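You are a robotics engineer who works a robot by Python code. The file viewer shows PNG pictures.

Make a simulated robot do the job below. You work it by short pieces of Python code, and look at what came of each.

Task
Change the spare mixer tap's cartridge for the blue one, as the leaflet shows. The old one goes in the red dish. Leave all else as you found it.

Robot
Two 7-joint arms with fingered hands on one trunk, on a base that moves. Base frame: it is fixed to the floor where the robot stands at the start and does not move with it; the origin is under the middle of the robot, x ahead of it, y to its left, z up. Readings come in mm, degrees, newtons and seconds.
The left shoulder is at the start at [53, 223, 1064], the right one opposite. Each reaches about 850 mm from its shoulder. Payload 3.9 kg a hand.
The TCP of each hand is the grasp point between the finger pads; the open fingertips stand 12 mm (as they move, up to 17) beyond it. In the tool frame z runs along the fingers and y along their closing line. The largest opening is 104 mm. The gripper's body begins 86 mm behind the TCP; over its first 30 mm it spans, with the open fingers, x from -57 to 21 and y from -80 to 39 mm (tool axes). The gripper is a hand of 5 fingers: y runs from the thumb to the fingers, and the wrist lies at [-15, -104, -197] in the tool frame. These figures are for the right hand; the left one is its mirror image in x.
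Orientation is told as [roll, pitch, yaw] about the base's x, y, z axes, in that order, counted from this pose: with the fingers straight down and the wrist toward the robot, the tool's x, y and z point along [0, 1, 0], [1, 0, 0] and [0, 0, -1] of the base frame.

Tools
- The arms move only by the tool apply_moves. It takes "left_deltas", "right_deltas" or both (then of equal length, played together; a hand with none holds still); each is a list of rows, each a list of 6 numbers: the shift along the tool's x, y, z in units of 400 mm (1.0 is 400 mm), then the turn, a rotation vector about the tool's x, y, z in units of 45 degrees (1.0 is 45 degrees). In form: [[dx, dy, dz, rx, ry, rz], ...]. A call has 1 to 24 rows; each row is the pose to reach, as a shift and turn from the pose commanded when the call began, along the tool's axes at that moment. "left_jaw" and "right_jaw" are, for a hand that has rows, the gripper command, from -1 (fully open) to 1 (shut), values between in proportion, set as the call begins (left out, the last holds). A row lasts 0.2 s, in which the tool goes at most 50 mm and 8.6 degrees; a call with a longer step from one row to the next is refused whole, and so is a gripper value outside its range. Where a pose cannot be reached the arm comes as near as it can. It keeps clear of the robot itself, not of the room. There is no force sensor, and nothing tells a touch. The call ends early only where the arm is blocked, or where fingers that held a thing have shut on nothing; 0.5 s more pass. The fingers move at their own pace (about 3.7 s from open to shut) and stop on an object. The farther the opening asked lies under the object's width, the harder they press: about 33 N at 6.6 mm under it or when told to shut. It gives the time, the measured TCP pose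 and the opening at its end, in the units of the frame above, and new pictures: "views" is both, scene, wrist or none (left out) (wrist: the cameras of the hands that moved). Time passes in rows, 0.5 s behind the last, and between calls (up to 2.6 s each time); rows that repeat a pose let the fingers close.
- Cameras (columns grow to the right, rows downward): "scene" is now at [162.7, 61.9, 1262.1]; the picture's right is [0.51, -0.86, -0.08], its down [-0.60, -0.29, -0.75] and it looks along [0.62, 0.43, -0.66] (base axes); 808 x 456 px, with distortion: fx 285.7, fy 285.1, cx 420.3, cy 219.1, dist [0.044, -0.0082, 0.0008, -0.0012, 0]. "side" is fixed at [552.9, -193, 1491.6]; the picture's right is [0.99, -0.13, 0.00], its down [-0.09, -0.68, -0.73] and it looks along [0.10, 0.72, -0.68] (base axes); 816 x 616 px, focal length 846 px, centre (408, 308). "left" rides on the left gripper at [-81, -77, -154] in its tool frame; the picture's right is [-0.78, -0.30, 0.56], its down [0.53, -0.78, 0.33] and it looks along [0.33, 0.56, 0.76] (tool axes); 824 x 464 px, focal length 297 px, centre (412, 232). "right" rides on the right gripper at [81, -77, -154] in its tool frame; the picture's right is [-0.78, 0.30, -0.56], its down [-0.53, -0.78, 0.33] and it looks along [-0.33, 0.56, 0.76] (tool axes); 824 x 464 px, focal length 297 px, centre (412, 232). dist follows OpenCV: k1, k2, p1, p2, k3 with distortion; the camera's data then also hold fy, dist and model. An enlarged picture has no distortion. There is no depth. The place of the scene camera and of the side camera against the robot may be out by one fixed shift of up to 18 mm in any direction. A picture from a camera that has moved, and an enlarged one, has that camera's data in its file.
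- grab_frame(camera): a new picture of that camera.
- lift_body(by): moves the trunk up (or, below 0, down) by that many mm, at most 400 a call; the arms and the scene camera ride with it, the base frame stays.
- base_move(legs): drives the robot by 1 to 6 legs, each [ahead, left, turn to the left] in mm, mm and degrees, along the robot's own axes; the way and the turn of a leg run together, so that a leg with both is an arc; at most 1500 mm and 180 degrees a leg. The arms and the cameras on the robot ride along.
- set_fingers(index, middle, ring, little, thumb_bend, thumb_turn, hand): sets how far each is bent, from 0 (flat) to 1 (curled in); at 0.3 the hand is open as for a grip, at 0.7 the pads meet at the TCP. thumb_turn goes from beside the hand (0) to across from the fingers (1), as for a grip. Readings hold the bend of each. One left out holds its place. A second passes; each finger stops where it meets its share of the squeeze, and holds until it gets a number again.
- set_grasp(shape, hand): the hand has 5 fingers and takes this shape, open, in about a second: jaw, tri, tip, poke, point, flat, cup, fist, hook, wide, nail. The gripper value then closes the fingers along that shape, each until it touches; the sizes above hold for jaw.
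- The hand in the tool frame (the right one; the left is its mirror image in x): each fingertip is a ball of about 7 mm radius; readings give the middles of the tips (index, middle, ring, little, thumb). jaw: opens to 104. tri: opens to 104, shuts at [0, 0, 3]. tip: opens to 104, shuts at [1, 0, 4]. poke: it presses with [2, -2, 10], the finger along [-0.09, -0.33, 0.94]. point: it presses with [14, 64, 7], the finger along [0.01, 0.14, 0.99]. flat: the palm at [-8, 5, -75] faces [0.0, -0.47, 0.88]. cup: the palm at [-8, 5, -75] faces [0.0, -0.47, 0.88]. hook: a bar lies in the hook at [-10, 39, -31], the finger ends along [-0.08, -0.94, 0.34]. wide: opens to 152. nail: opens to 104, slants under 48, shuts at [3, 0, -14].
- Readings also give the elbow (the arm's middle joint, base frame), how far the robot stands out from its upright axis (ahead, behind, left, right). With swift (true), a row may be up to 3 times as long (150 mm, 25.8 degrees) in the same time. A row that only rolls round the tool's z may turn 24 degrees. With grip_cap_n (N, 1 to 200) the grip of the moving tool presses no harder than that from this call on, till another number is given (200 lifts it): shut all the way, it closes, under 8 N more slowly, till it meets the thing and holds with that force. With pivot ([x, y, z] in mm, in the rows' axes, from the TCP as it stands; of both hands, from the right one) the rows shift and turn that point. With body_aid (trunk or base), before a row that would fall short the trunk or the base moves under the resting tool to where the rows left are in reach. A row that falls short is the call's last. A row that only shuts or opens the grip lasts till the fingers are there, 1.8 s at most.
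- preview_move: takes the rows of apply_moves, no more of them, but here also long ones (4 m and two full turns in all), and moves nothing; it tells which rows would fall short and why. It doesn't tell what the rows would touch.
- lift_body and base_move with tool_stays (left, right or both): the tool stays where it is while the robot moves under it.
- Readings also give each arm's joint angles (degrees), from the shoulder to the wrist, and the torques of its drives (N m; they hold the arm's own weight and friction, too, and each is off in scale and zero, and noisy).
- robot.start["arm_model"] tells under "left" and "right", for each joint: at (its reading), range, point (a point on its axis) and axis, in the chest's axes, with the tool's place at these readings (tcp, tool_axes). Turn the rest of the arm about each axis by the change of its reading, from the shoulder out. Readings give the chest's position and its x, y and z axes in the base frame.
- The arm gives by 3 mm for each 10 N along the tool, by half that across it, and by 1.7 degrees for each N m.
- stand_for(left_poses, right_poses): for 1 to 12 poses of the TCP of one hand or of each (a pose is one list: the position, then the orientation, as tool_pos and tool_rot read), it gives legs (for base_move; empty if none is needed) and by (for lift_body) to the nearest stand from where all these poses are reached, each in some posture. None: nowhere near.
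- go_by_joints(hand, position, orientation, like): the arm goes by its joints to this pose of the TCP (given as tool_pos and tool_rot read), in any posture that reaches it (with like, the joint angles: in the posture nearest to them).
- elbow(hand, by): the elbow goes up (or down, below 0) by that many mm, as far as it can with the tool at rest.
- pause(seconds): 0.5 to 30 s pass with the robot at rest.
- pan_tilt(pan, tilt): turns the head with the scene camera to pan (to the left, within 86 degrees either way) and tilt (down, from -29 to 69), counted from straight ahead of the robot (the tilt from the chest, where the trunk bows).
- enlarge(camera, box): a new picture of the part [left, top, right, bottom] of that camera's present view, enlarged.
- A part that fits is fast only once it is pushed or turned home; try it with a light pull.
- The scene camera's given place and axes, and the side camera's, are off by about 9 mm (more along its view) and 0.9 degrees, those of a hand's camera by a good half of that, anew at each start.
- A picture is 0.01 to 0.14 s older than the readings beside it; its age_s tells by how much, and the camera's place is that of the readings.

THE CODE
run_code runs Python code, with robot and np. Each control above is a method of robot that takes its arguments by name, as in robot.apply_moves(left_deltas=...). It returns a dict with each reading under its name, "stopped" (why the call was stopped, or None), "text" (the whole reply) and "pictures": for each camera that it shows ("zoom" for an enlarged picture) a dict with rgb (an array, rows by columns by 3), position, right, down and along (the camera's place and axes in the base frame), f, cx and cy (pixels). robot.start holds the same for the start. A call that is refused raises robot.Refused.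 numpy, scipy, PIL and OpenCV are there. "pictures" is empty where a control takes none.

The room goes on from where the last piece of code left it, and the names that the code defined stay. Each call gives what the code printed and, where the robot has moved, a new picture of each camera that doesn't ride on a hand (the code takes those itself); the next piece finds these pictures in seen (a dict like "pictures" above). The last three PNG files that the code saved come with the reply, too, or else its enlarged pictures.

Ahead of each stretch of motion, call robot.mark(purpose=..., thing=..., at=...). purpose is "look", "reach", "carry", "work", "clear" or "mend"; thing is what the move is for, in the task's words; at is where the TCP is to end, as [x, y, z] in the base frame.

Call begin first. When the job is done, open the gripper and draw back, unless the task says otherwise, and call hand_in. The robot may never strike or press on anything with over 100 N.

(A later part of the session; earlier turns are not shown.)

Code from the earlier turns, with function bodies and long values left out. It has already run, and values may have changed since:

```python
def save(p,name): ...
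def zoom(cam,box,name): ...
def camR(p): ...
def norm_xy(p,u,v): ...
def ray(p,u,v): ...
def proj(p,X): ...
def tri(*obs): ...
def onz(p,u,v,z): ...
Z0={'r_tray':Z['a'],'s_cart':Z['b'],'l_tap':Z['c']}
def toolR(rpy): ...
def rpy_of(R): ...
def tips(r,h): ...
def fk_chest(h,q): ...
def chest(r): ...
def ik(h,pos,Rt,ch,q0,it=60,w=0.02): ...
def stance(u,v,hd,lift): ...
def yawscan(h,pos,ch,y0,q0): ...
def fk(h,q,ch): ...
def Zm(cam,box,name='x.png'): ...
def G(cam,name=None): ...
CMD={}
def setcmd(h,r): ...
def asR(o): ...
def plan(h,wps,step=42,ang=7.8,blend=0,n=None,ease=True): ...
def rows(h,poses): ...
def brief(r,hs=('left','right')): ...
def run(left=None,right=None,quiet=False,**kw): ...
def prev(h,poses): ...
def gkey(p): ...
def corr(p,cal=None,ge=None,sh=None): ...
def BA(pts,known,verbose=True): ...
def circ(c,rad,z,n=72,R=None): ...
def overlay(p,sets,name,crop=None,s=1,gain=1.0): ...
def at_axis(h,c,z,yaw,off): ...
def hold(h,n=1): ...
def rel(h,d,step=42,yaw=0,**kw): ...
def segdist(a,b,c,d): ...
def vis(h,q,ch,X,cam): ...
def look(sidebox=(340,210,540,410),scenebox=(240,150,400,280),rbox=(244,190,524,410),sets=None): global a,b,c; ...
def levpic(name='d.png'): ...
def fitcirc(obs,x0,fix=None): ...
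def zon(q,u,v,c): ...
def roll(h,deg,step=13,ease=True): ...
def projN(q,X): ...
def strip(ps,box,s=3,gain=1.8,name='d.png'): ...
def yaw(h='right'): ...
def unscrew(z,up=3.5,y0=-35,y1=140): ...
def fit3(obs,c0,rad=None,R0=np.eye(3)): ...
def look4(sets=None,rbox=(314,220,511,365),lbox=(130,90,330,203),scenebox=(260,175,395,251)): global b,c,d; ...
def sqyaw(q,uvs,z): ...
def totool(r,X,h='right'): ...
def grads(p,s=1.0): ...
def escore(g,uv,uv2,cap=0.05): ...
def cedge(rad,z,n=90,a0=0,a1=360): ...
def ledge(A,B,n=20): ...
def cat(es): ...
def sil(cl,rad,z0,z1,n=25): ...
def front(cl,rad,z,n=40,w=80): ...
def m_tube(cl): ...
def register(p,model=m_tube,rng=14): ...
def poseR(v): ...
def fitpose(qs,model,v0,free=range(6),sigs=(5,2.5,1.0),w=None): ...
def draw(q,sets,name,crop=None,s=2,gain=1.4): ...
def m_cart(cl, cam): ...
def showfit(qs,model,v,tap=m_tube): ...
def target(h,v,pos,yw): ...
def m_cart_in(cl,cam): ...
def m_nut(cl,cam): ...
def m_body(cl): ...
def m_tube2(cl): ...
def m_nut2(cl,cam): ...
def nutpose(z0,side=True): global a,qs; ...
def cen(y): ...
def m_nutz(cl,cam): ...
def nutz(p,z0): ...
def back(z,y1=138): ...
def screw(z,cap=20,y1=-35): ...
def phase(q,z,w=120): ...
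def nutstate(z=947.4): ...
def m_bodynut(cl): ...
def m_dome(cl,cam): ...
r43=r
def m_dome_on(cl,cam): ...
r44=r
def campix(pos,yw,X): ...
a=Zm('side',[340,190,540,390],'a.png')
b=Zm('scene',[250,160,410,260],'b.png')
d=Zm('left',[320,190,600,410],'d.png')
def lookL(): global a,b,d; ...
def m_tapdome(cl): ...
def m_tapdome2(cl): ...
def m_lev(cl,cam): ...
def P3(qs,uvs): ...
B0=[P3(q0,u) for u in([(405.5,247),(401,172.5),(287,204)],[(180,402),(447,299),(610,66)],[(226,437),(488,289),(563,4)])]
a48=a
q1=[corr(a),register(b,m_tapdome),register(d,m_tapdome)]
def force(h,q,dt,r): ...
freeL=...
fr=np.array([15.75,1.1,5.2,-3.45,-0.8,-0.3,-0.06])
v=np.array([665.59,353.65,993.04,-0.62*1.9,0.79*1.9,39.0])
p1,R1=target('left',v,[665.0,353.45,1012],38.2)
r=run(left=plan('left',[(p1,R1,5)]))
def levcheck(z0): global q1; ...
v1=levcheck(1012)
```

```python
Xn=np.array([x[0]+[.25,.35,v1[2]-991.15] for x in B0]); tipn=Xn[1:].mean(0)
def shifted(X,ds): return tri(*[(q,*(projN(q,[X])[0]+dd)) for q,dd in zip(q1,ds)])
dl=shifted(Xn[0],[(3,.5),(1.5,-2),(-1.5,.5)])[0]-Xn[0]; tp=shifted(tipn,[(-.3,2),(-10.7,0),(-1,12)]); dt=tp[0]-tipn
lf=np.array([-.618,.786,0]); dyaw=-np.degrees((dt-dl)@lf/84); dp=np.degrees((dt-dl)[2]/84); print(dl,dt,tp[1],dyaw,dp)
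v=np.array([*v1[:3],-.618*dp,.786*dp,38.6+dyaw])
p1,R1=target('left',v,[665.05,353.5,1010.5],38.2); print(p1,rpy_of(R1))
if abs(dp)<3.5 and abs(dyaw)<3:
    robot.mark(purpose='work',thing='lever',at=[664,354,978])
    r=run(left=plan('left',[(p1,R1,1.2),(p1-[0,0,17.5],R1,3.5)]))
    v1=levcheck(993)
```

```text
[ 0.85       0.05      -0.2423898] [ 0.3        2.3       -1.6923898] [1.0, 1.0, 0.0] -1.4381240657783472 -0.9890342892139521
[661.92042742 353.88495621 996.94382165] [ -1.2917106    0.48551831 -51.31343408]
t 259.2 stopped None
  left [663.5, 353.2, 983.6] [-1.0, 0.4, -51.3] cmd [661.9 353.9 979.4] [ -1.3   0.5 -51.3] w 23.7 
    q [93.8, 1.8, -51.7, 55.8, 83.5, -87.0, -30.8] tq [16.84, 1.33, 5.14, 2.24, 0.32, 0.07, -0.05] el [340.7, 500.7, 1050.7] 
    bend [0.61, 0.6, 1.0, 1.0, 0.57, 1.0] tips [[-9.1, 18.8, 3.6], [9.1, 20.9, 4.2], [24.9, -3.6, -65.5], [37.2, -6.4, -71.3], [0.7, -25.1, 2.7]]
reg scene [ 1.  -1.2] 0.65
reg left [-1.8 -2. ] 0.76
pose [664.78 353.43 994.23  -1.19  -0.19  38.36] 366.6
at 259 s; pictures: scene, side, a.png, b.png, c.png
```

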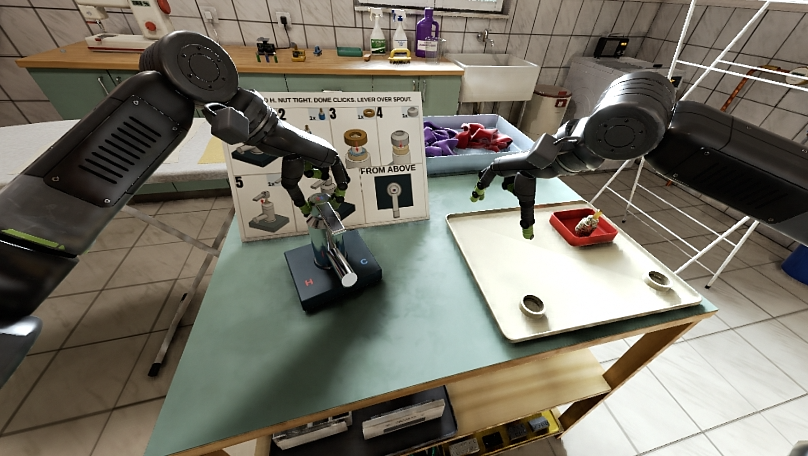

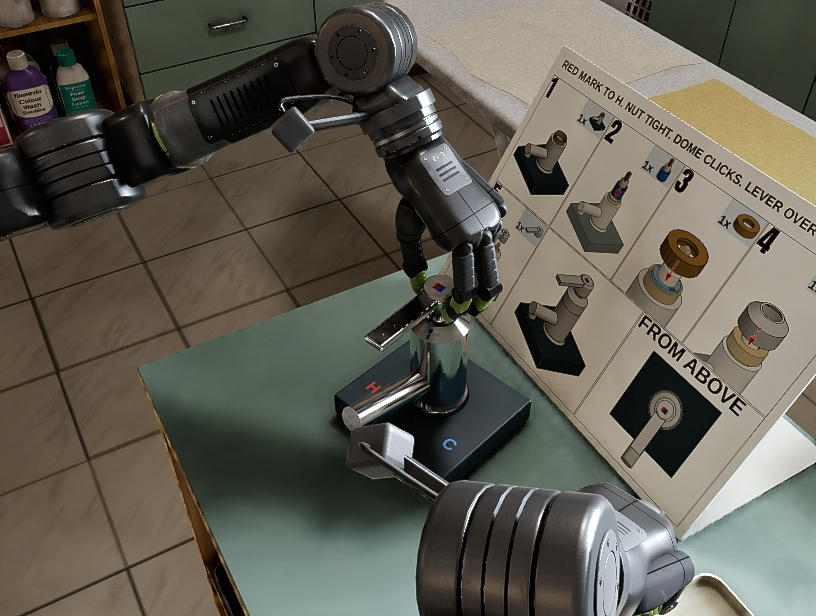

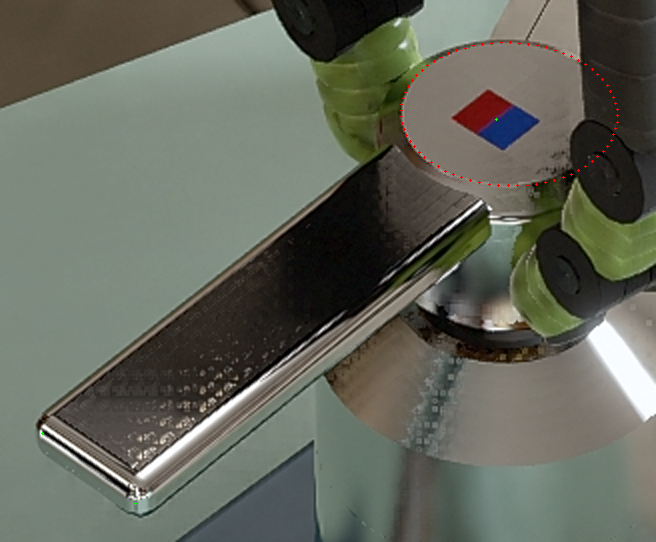

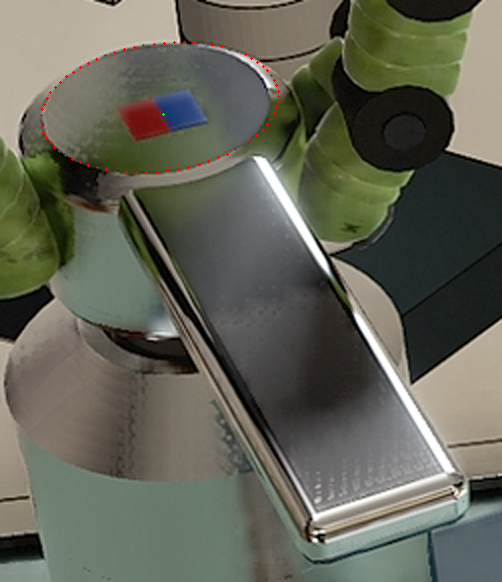

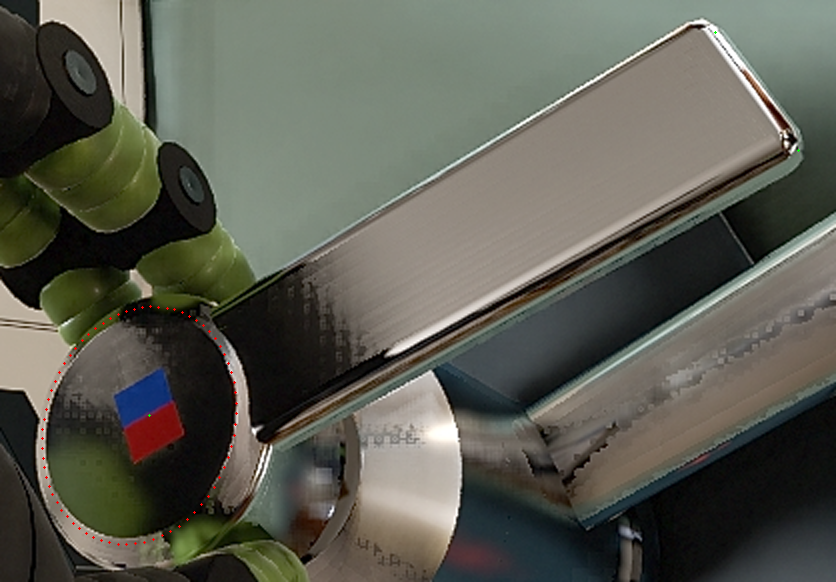

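```python
r=run(left=rel('left',[0.2,0,-13.2],step=2))
print('F',force('left',r['left_joint angles'],np.array(r['left_joint torques'])-freeL,r))
v1=levcheck(991); a50=a; r50=r
```

```text
t 260.8 stopped None
  left [664.0, 352.7, 977.7] [-1.2, 0.1, -51.2] cmd [662.1 353.9 966.2] [ -1.3   0.5 -51.3] w 24.4 
    q [93.2, 1.7, -51.7, 55.5, 83.3, -86.5, -31.4] tq [8.34, -0.48, -0.4, 0.3, -0.47, -0.97, -0.17] el [341.4, 499.2, 1048.0] 
    bend [0.62, 0.6, 1.0, 1.0, 0.58, 1.0] tips [[-8.9, 18.0, 4.3], [8.8, 20.1, 3.6], [24.9, -3.6, -65.5], [37.2, -6.4, -71.3], [0.7, -25.1, 2.7]]
F (array([ -0.4,  -1.7, -18.2]), array([0.68]))
reg scene [ 1.  -1.3] 0.64
reg left [-1.9  1.1] 0.78
pose [664.94 354.08 991.12  -1.14   0.64  37.02] 368.8
at 261 s; pictures: scene, side, a.png, b.png, c.png
```

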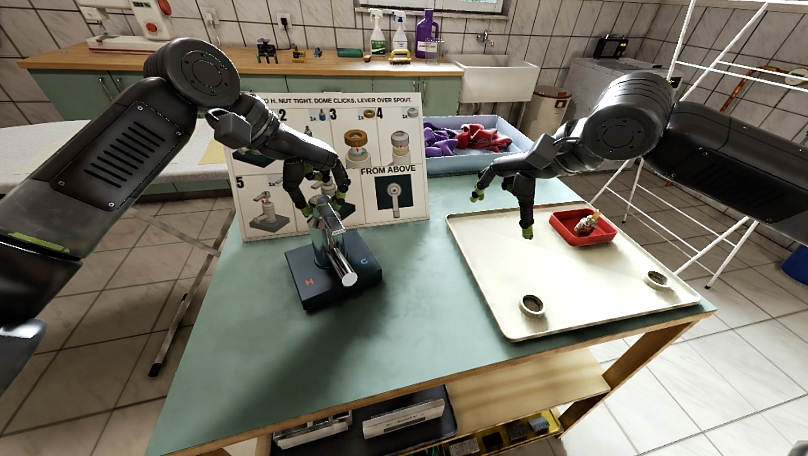

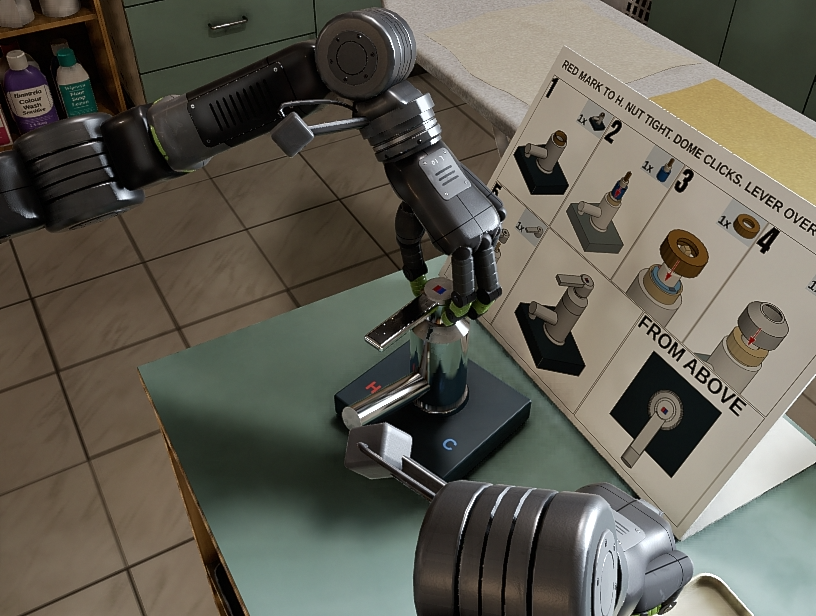

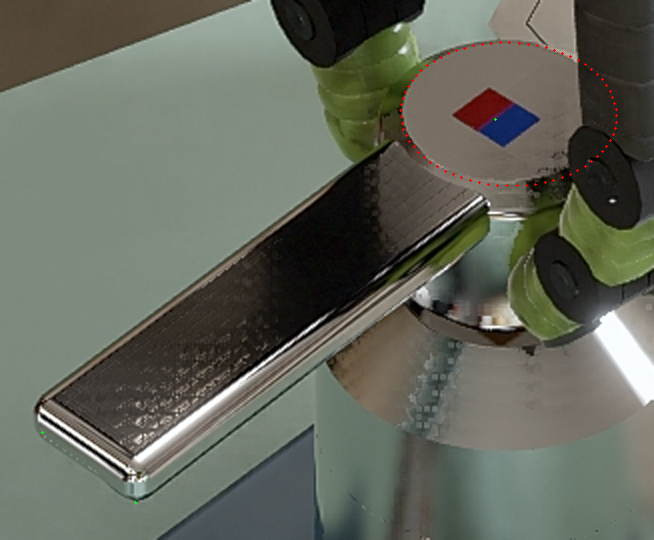

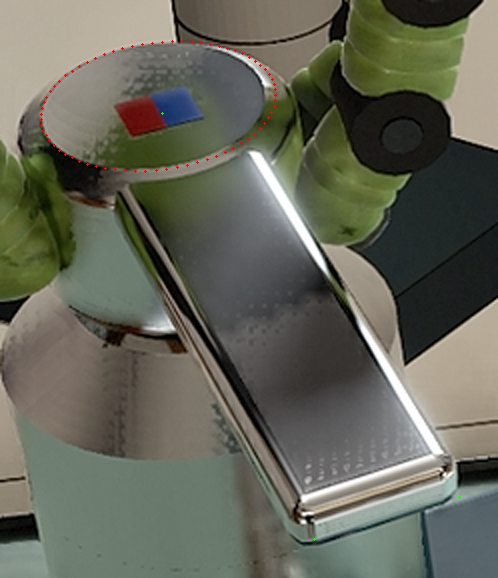

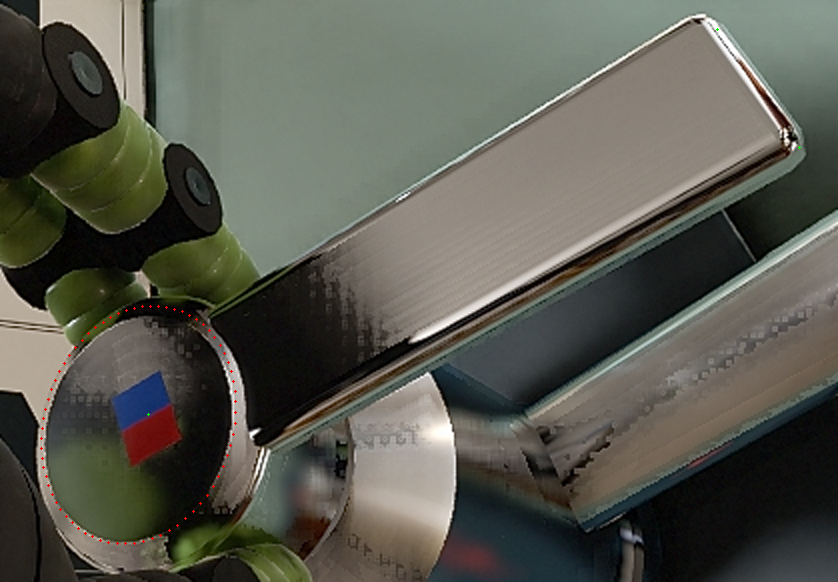

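```python
r=run(left=rel('left',[0,0,10.6],step=2.5))
print('F',force('left',r['left_joint angles'],np.array(r['left_joint torques'])-freeL,r))
v1=levcheck(991.5); a51=a; r51=r
# how the lever sat at the start
S=corr(Z0['side_tap']); q00=[S,register(Z0['s_tap2'],m_tapdome),register(Z0['r_tap2'],m_tapdome),register(Z0['l_tap'],m_tapdome)]
v00=fitpose(q00,m_lev,[664.85,353.6,990.7,0,0,38.3],sigs=(2,1))
print(tri((q00[0],373,90),(q00[1],312,68),(q00[2],525,58),(q00[3],260,77)),tri((q00[0],228,202),(q00[1],360,163),(q00[2],407,155),(q00[3],415,56)))
```

```text
t 262.4 stopped None
  left [663.4, 353.7, 979.7] [-1.4, 0.4, -51.2] cmd [662.1 353.9 976.8] [ -1.3   0.5 -51.3] w 24.5 
    q [93.5, 1.5, -51.6, 55.4, 83.2, -87.0, -31.0] tq [16.56, -0.18, 4.98, 2.86, 0.58, 0.22, 0.12] el [344.2, 499.7, 1047.1] 
    bend [0.62, 0.6, 1.0, 1.0, 0.57, 1.0] tips [[-9.7, 18.0, 3.0], [8.8, 20.1, 3.6], [24.9, -3.6, -65.5], [37.2, -6.4, -71.3], [-0.2, -24.6, 2.8]]
F (array([-1.7, -0.9, -1.9]), array([0.18]))
reg scene [ 1.2 -1.9] 0.65
reg left [-2.6 -2.4] 0.77
pose [665.27 354.07 990.83  -2.47   0.62  39.14] 375.6
reg scene [-0.8  0.3] 0.64
reg right [-0.7 -0.4] 0.65
reg left [-1.3  2.3] 0.79
pose [664.06 353.27 990.96  -0.05  -0.77  38.85] 544.1
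(array([647. , 350.8, 988.7]), [0.4, 0.4, 0.2, 0.3]) (array([591.2, 307.1, 984.1]), [0.2, 0.5, 0.2, 0.3])
at 262 s; pictures: scene, side, a.png, b.png, c.png
```

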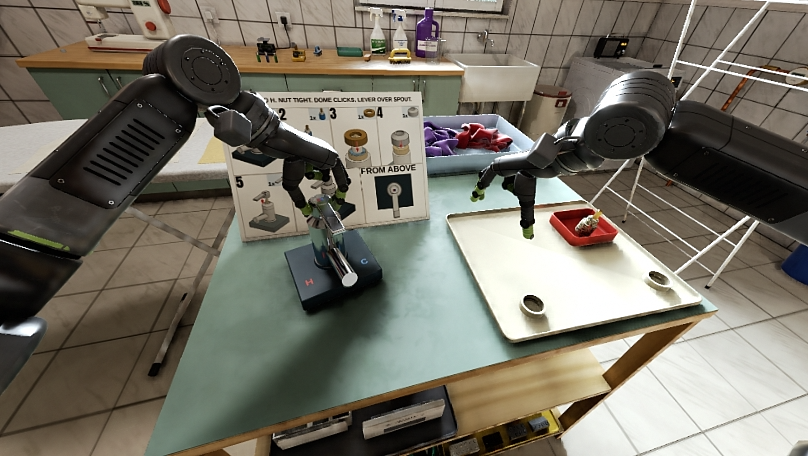

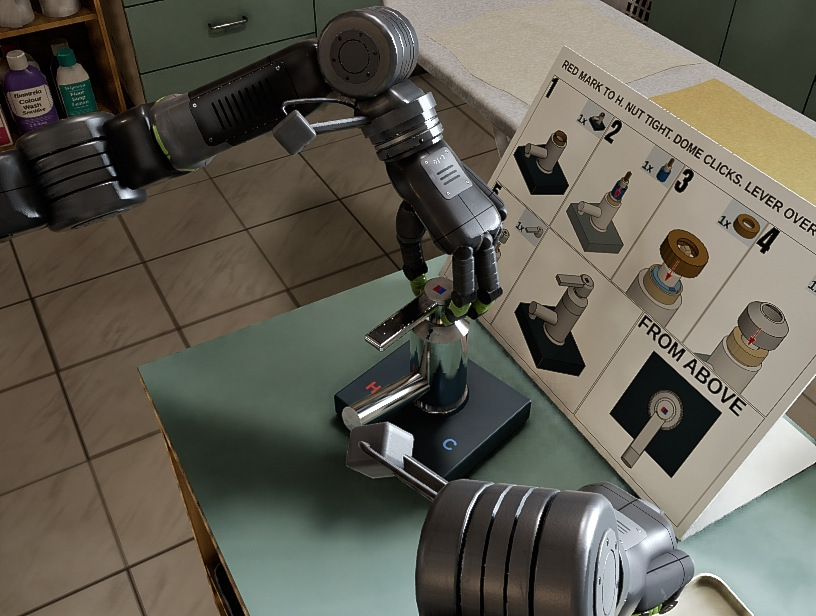

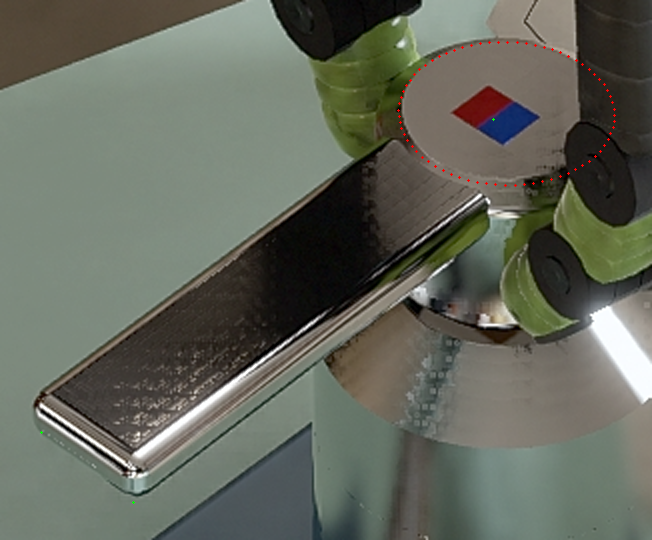

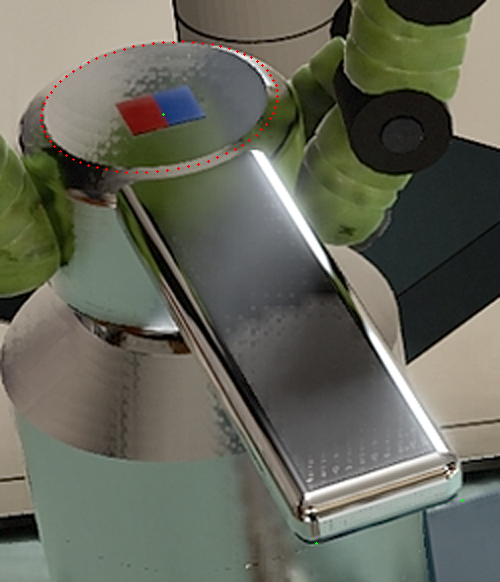

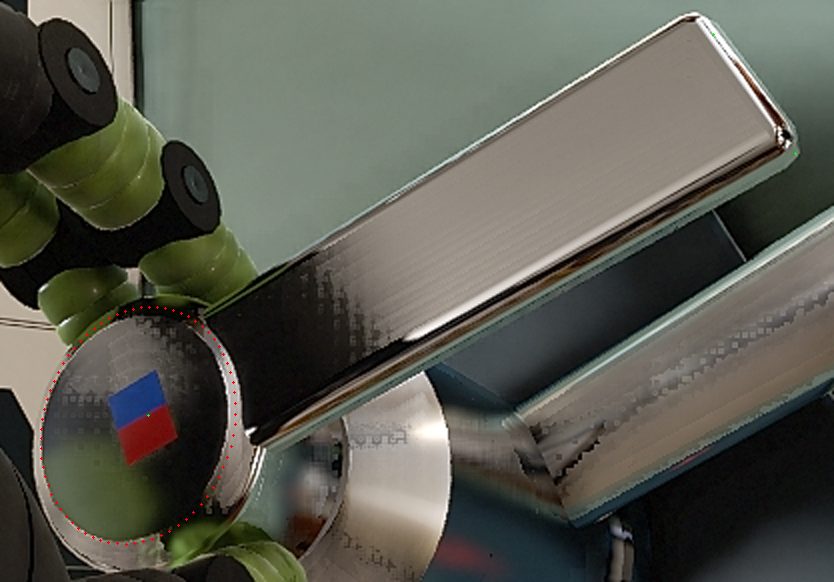

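```python
robot.mark(purpose='clear',thing='lever',at=[663,354,979])
r=run(left=hold('left'),left_jaw=-0.3)
v1=levcheck(991)
e=Zm('side',[310,260,560,500]); strip([Z0['side_tap'],e],(200,20,520,280),2.2,1.3,'d.png')
```

```text
t 264.1 stopped None
  left [663.6, 353.8, 979.8] [-1.6, 0.4, -51.1] cmd [662.1 353.9 976.8] [ -1.3   0.5 -51.3] w 68.1 
    q [93.5, 1.5, -51.6, 55.3, 83.3, -87.0, -31.1] tq [17.15, -0.24, 5.4, 2.49, 0.45, 0.57, 0.01] el [340.3, 502.7, 1051.9] 
    bend [0.44, 0.44, 0.95, 0.97, 0.43, 0.99] tips [[-8.7, 41.0, 3.8], [8.9, 41.1, 3.5], [25.9, -7.5, -56.5], [35.9, -8.5, -62.4], [-0.7, -42.5, 2.5]]
reg scene [ 0.9 -1.9] 0.68
reg left [-2.6 -1.9] 0.73
pose [664.59 353.67 991.13   0.09   0.58  36.87] 410.9
at 264 s; pictures: scene, side, c.png, x.png, d.png
```

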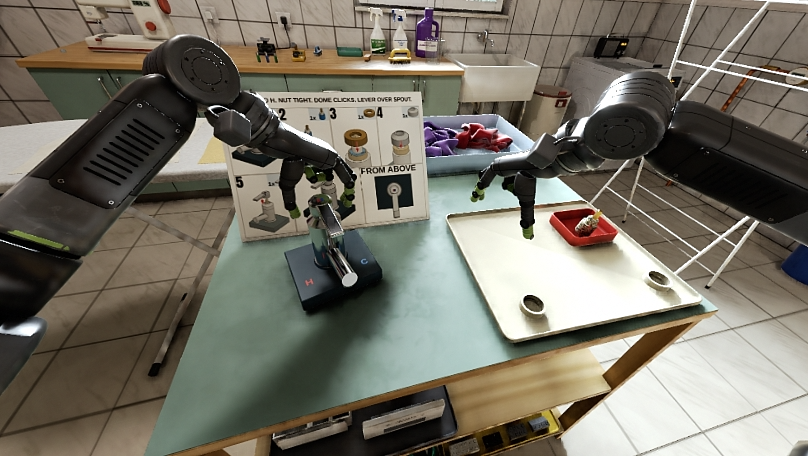

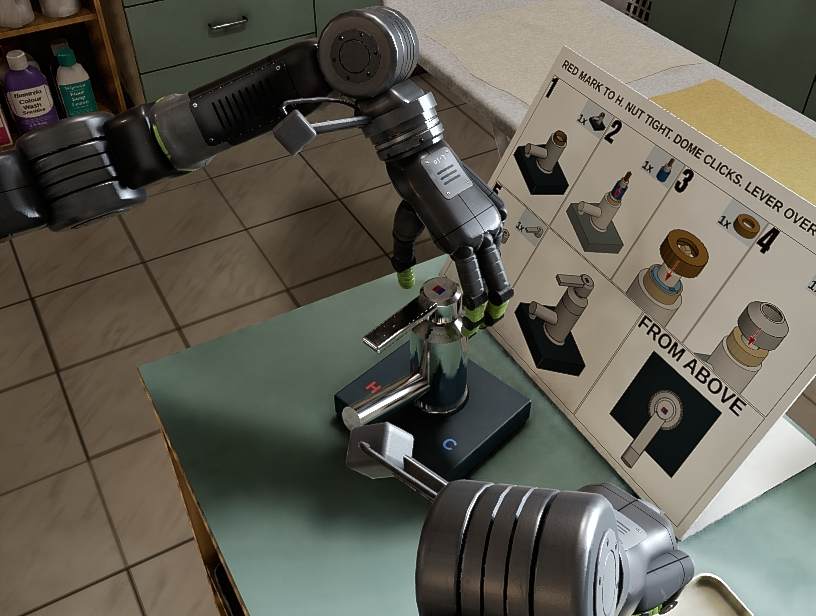

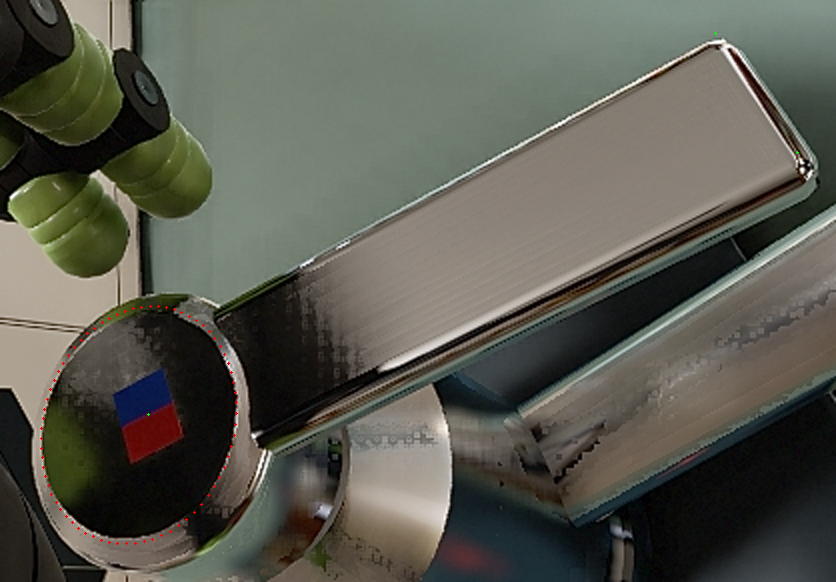

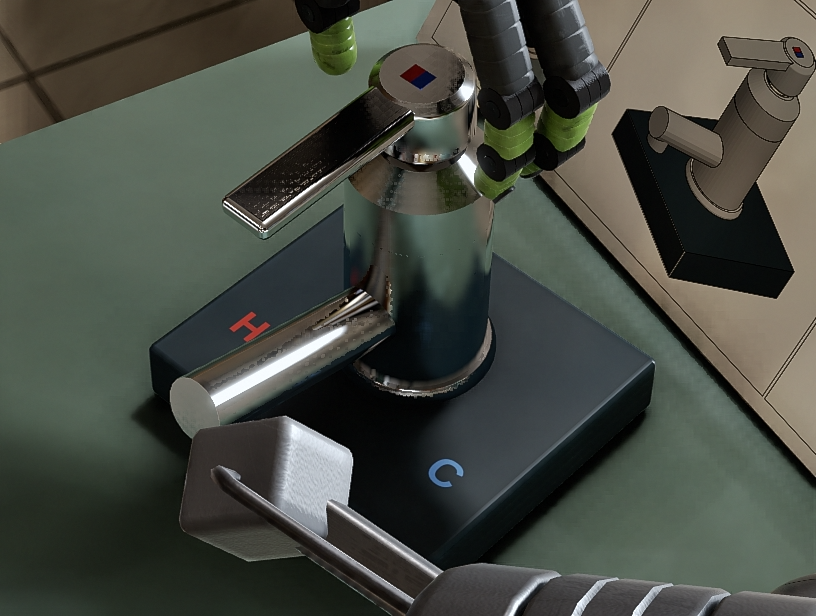

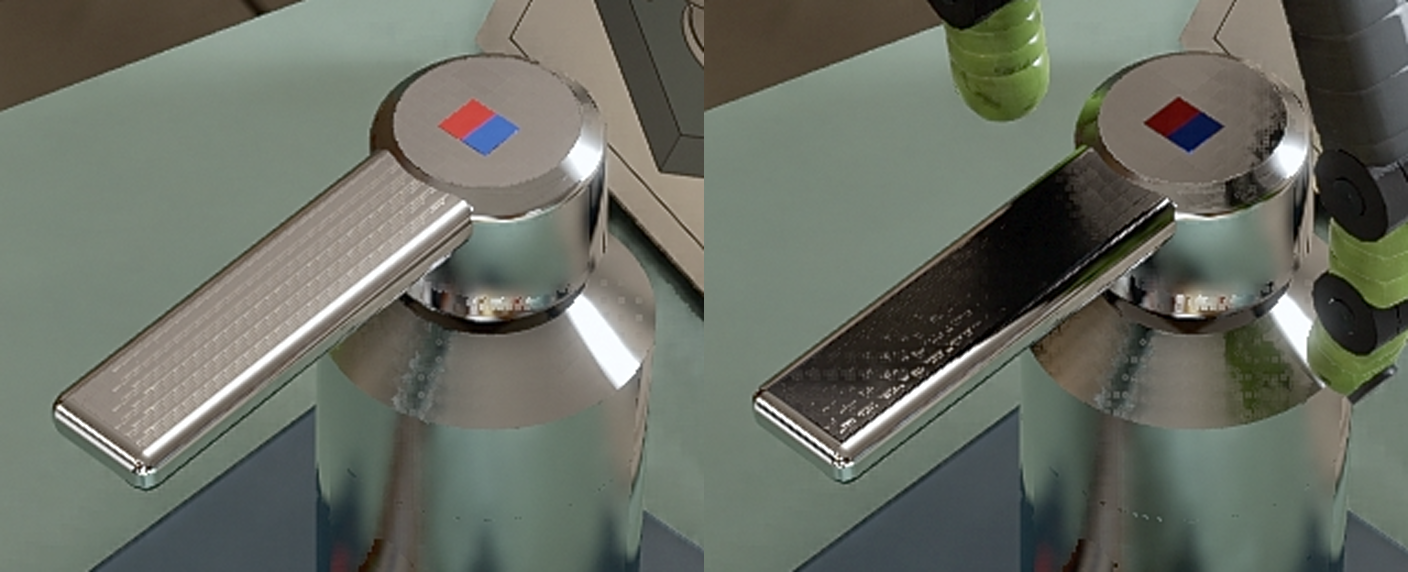

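```python
robot.mark(purpose='clear',thing='lever',at=[520,480,1050])
p0,R1=CMD['left']
pl=plan('left',[(p0+[0,0,62],R1,22),([520,480,1050],-40)],blend=0.8)
if prev('left',pl).startswith('every'): r=run(left=pl,left_jaw=-1)
e=Zm('side',[310,260,560,500]); strip([Z0['side_tap'],e],(130,20,680,520),1.3,1.2,'a.png')
Zm('scene',[225,185,465,320],'b.png'); Zm('scene',[440,190,720,347],'c.png');
```

```text
9 every row is in reach
left fingertips at the last pose, as now bent (base frame): [[547.0, 446.0, 1048.0], [558.0, 460.0, 1048.0], [532.0, 503.0, 1108.0], [537.0, 513.0, 1115.0], [489.0, 506.0, 1049.0]]
t 266.4 stopped None
  left [521.0, 479.2, 1050.4] [-0.3, -0.2, -39.7] cmd [ 520.  480. 1050.] [  0.   0. -40.] w 96.6 
    q [91.5, 29.8, -42.7, 87.2, 91.0, -97.2, -14.0] tq [15.35, 0.09, 5.74, 0.86, 0.27, 0.53, -0.01] el [232.8, 617.0, 1045.5] 
    bend [0.3, 0.3, 0.95, 0.96, 0.35, 0.97] tips [[-9.1, 58.8, 2.1], [9.0, 58.8, 3.5], [25.9, -7.5, -56.5], [35.8, -7.7, -61.3], [-0.4, -59.0, 1.2]]
at 268 s; pictures: scene, side, a.png, b.png, c.png
```

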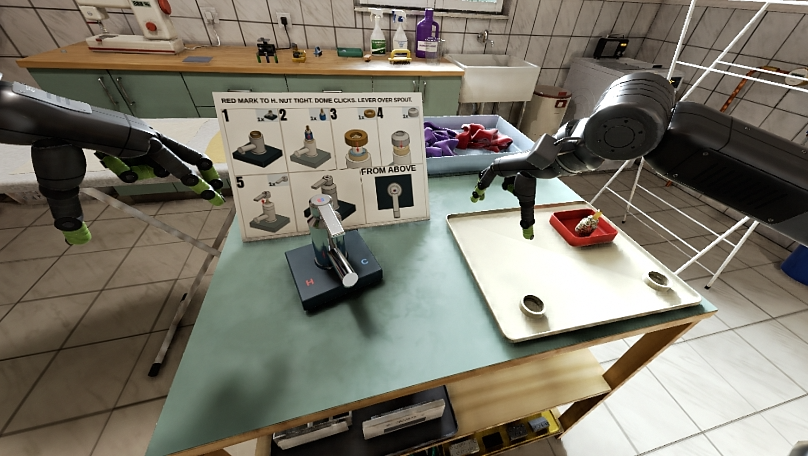

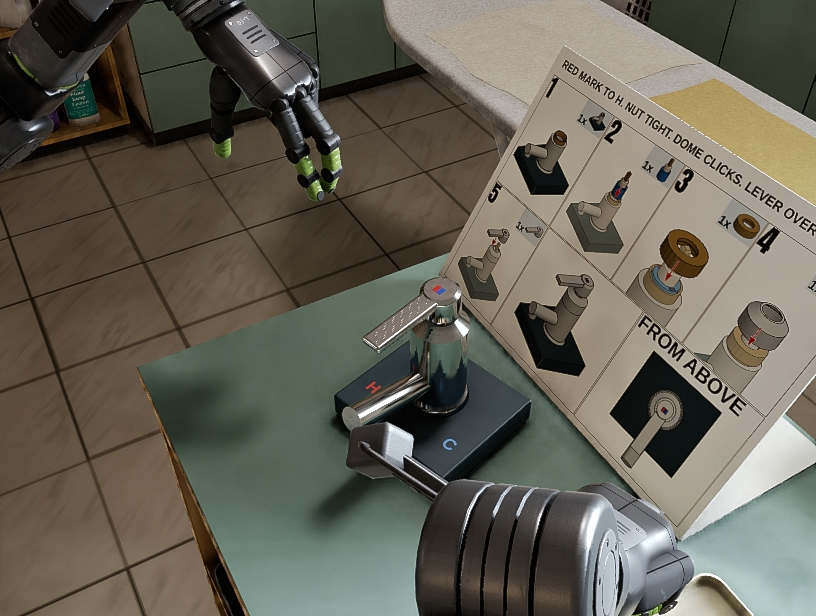

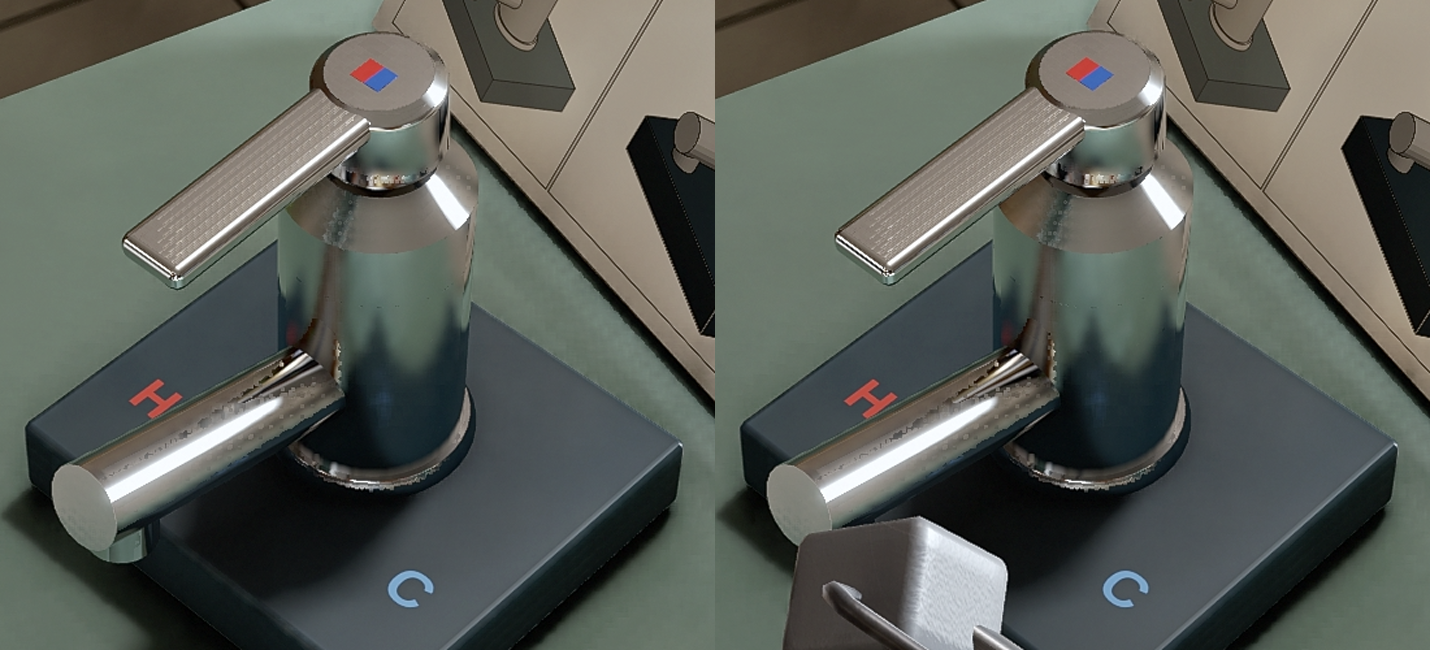

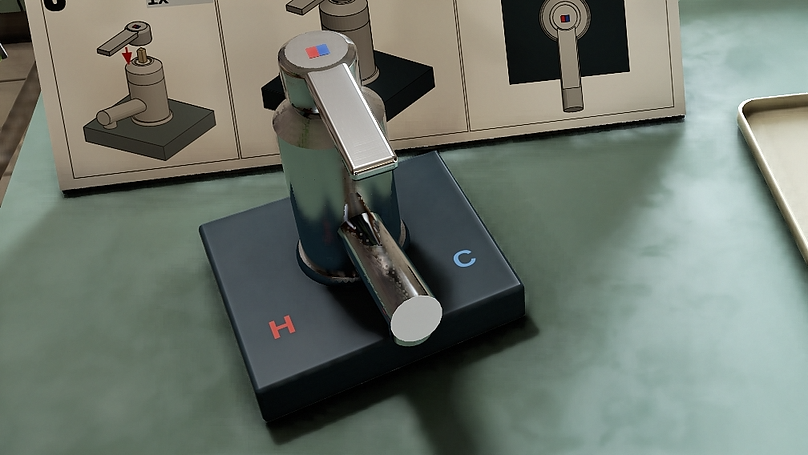

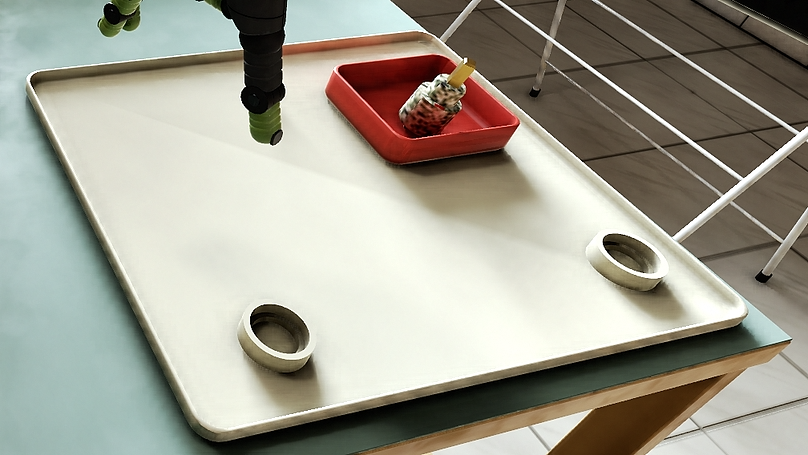

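Request:
hand_in()

```text
Handed in.
```

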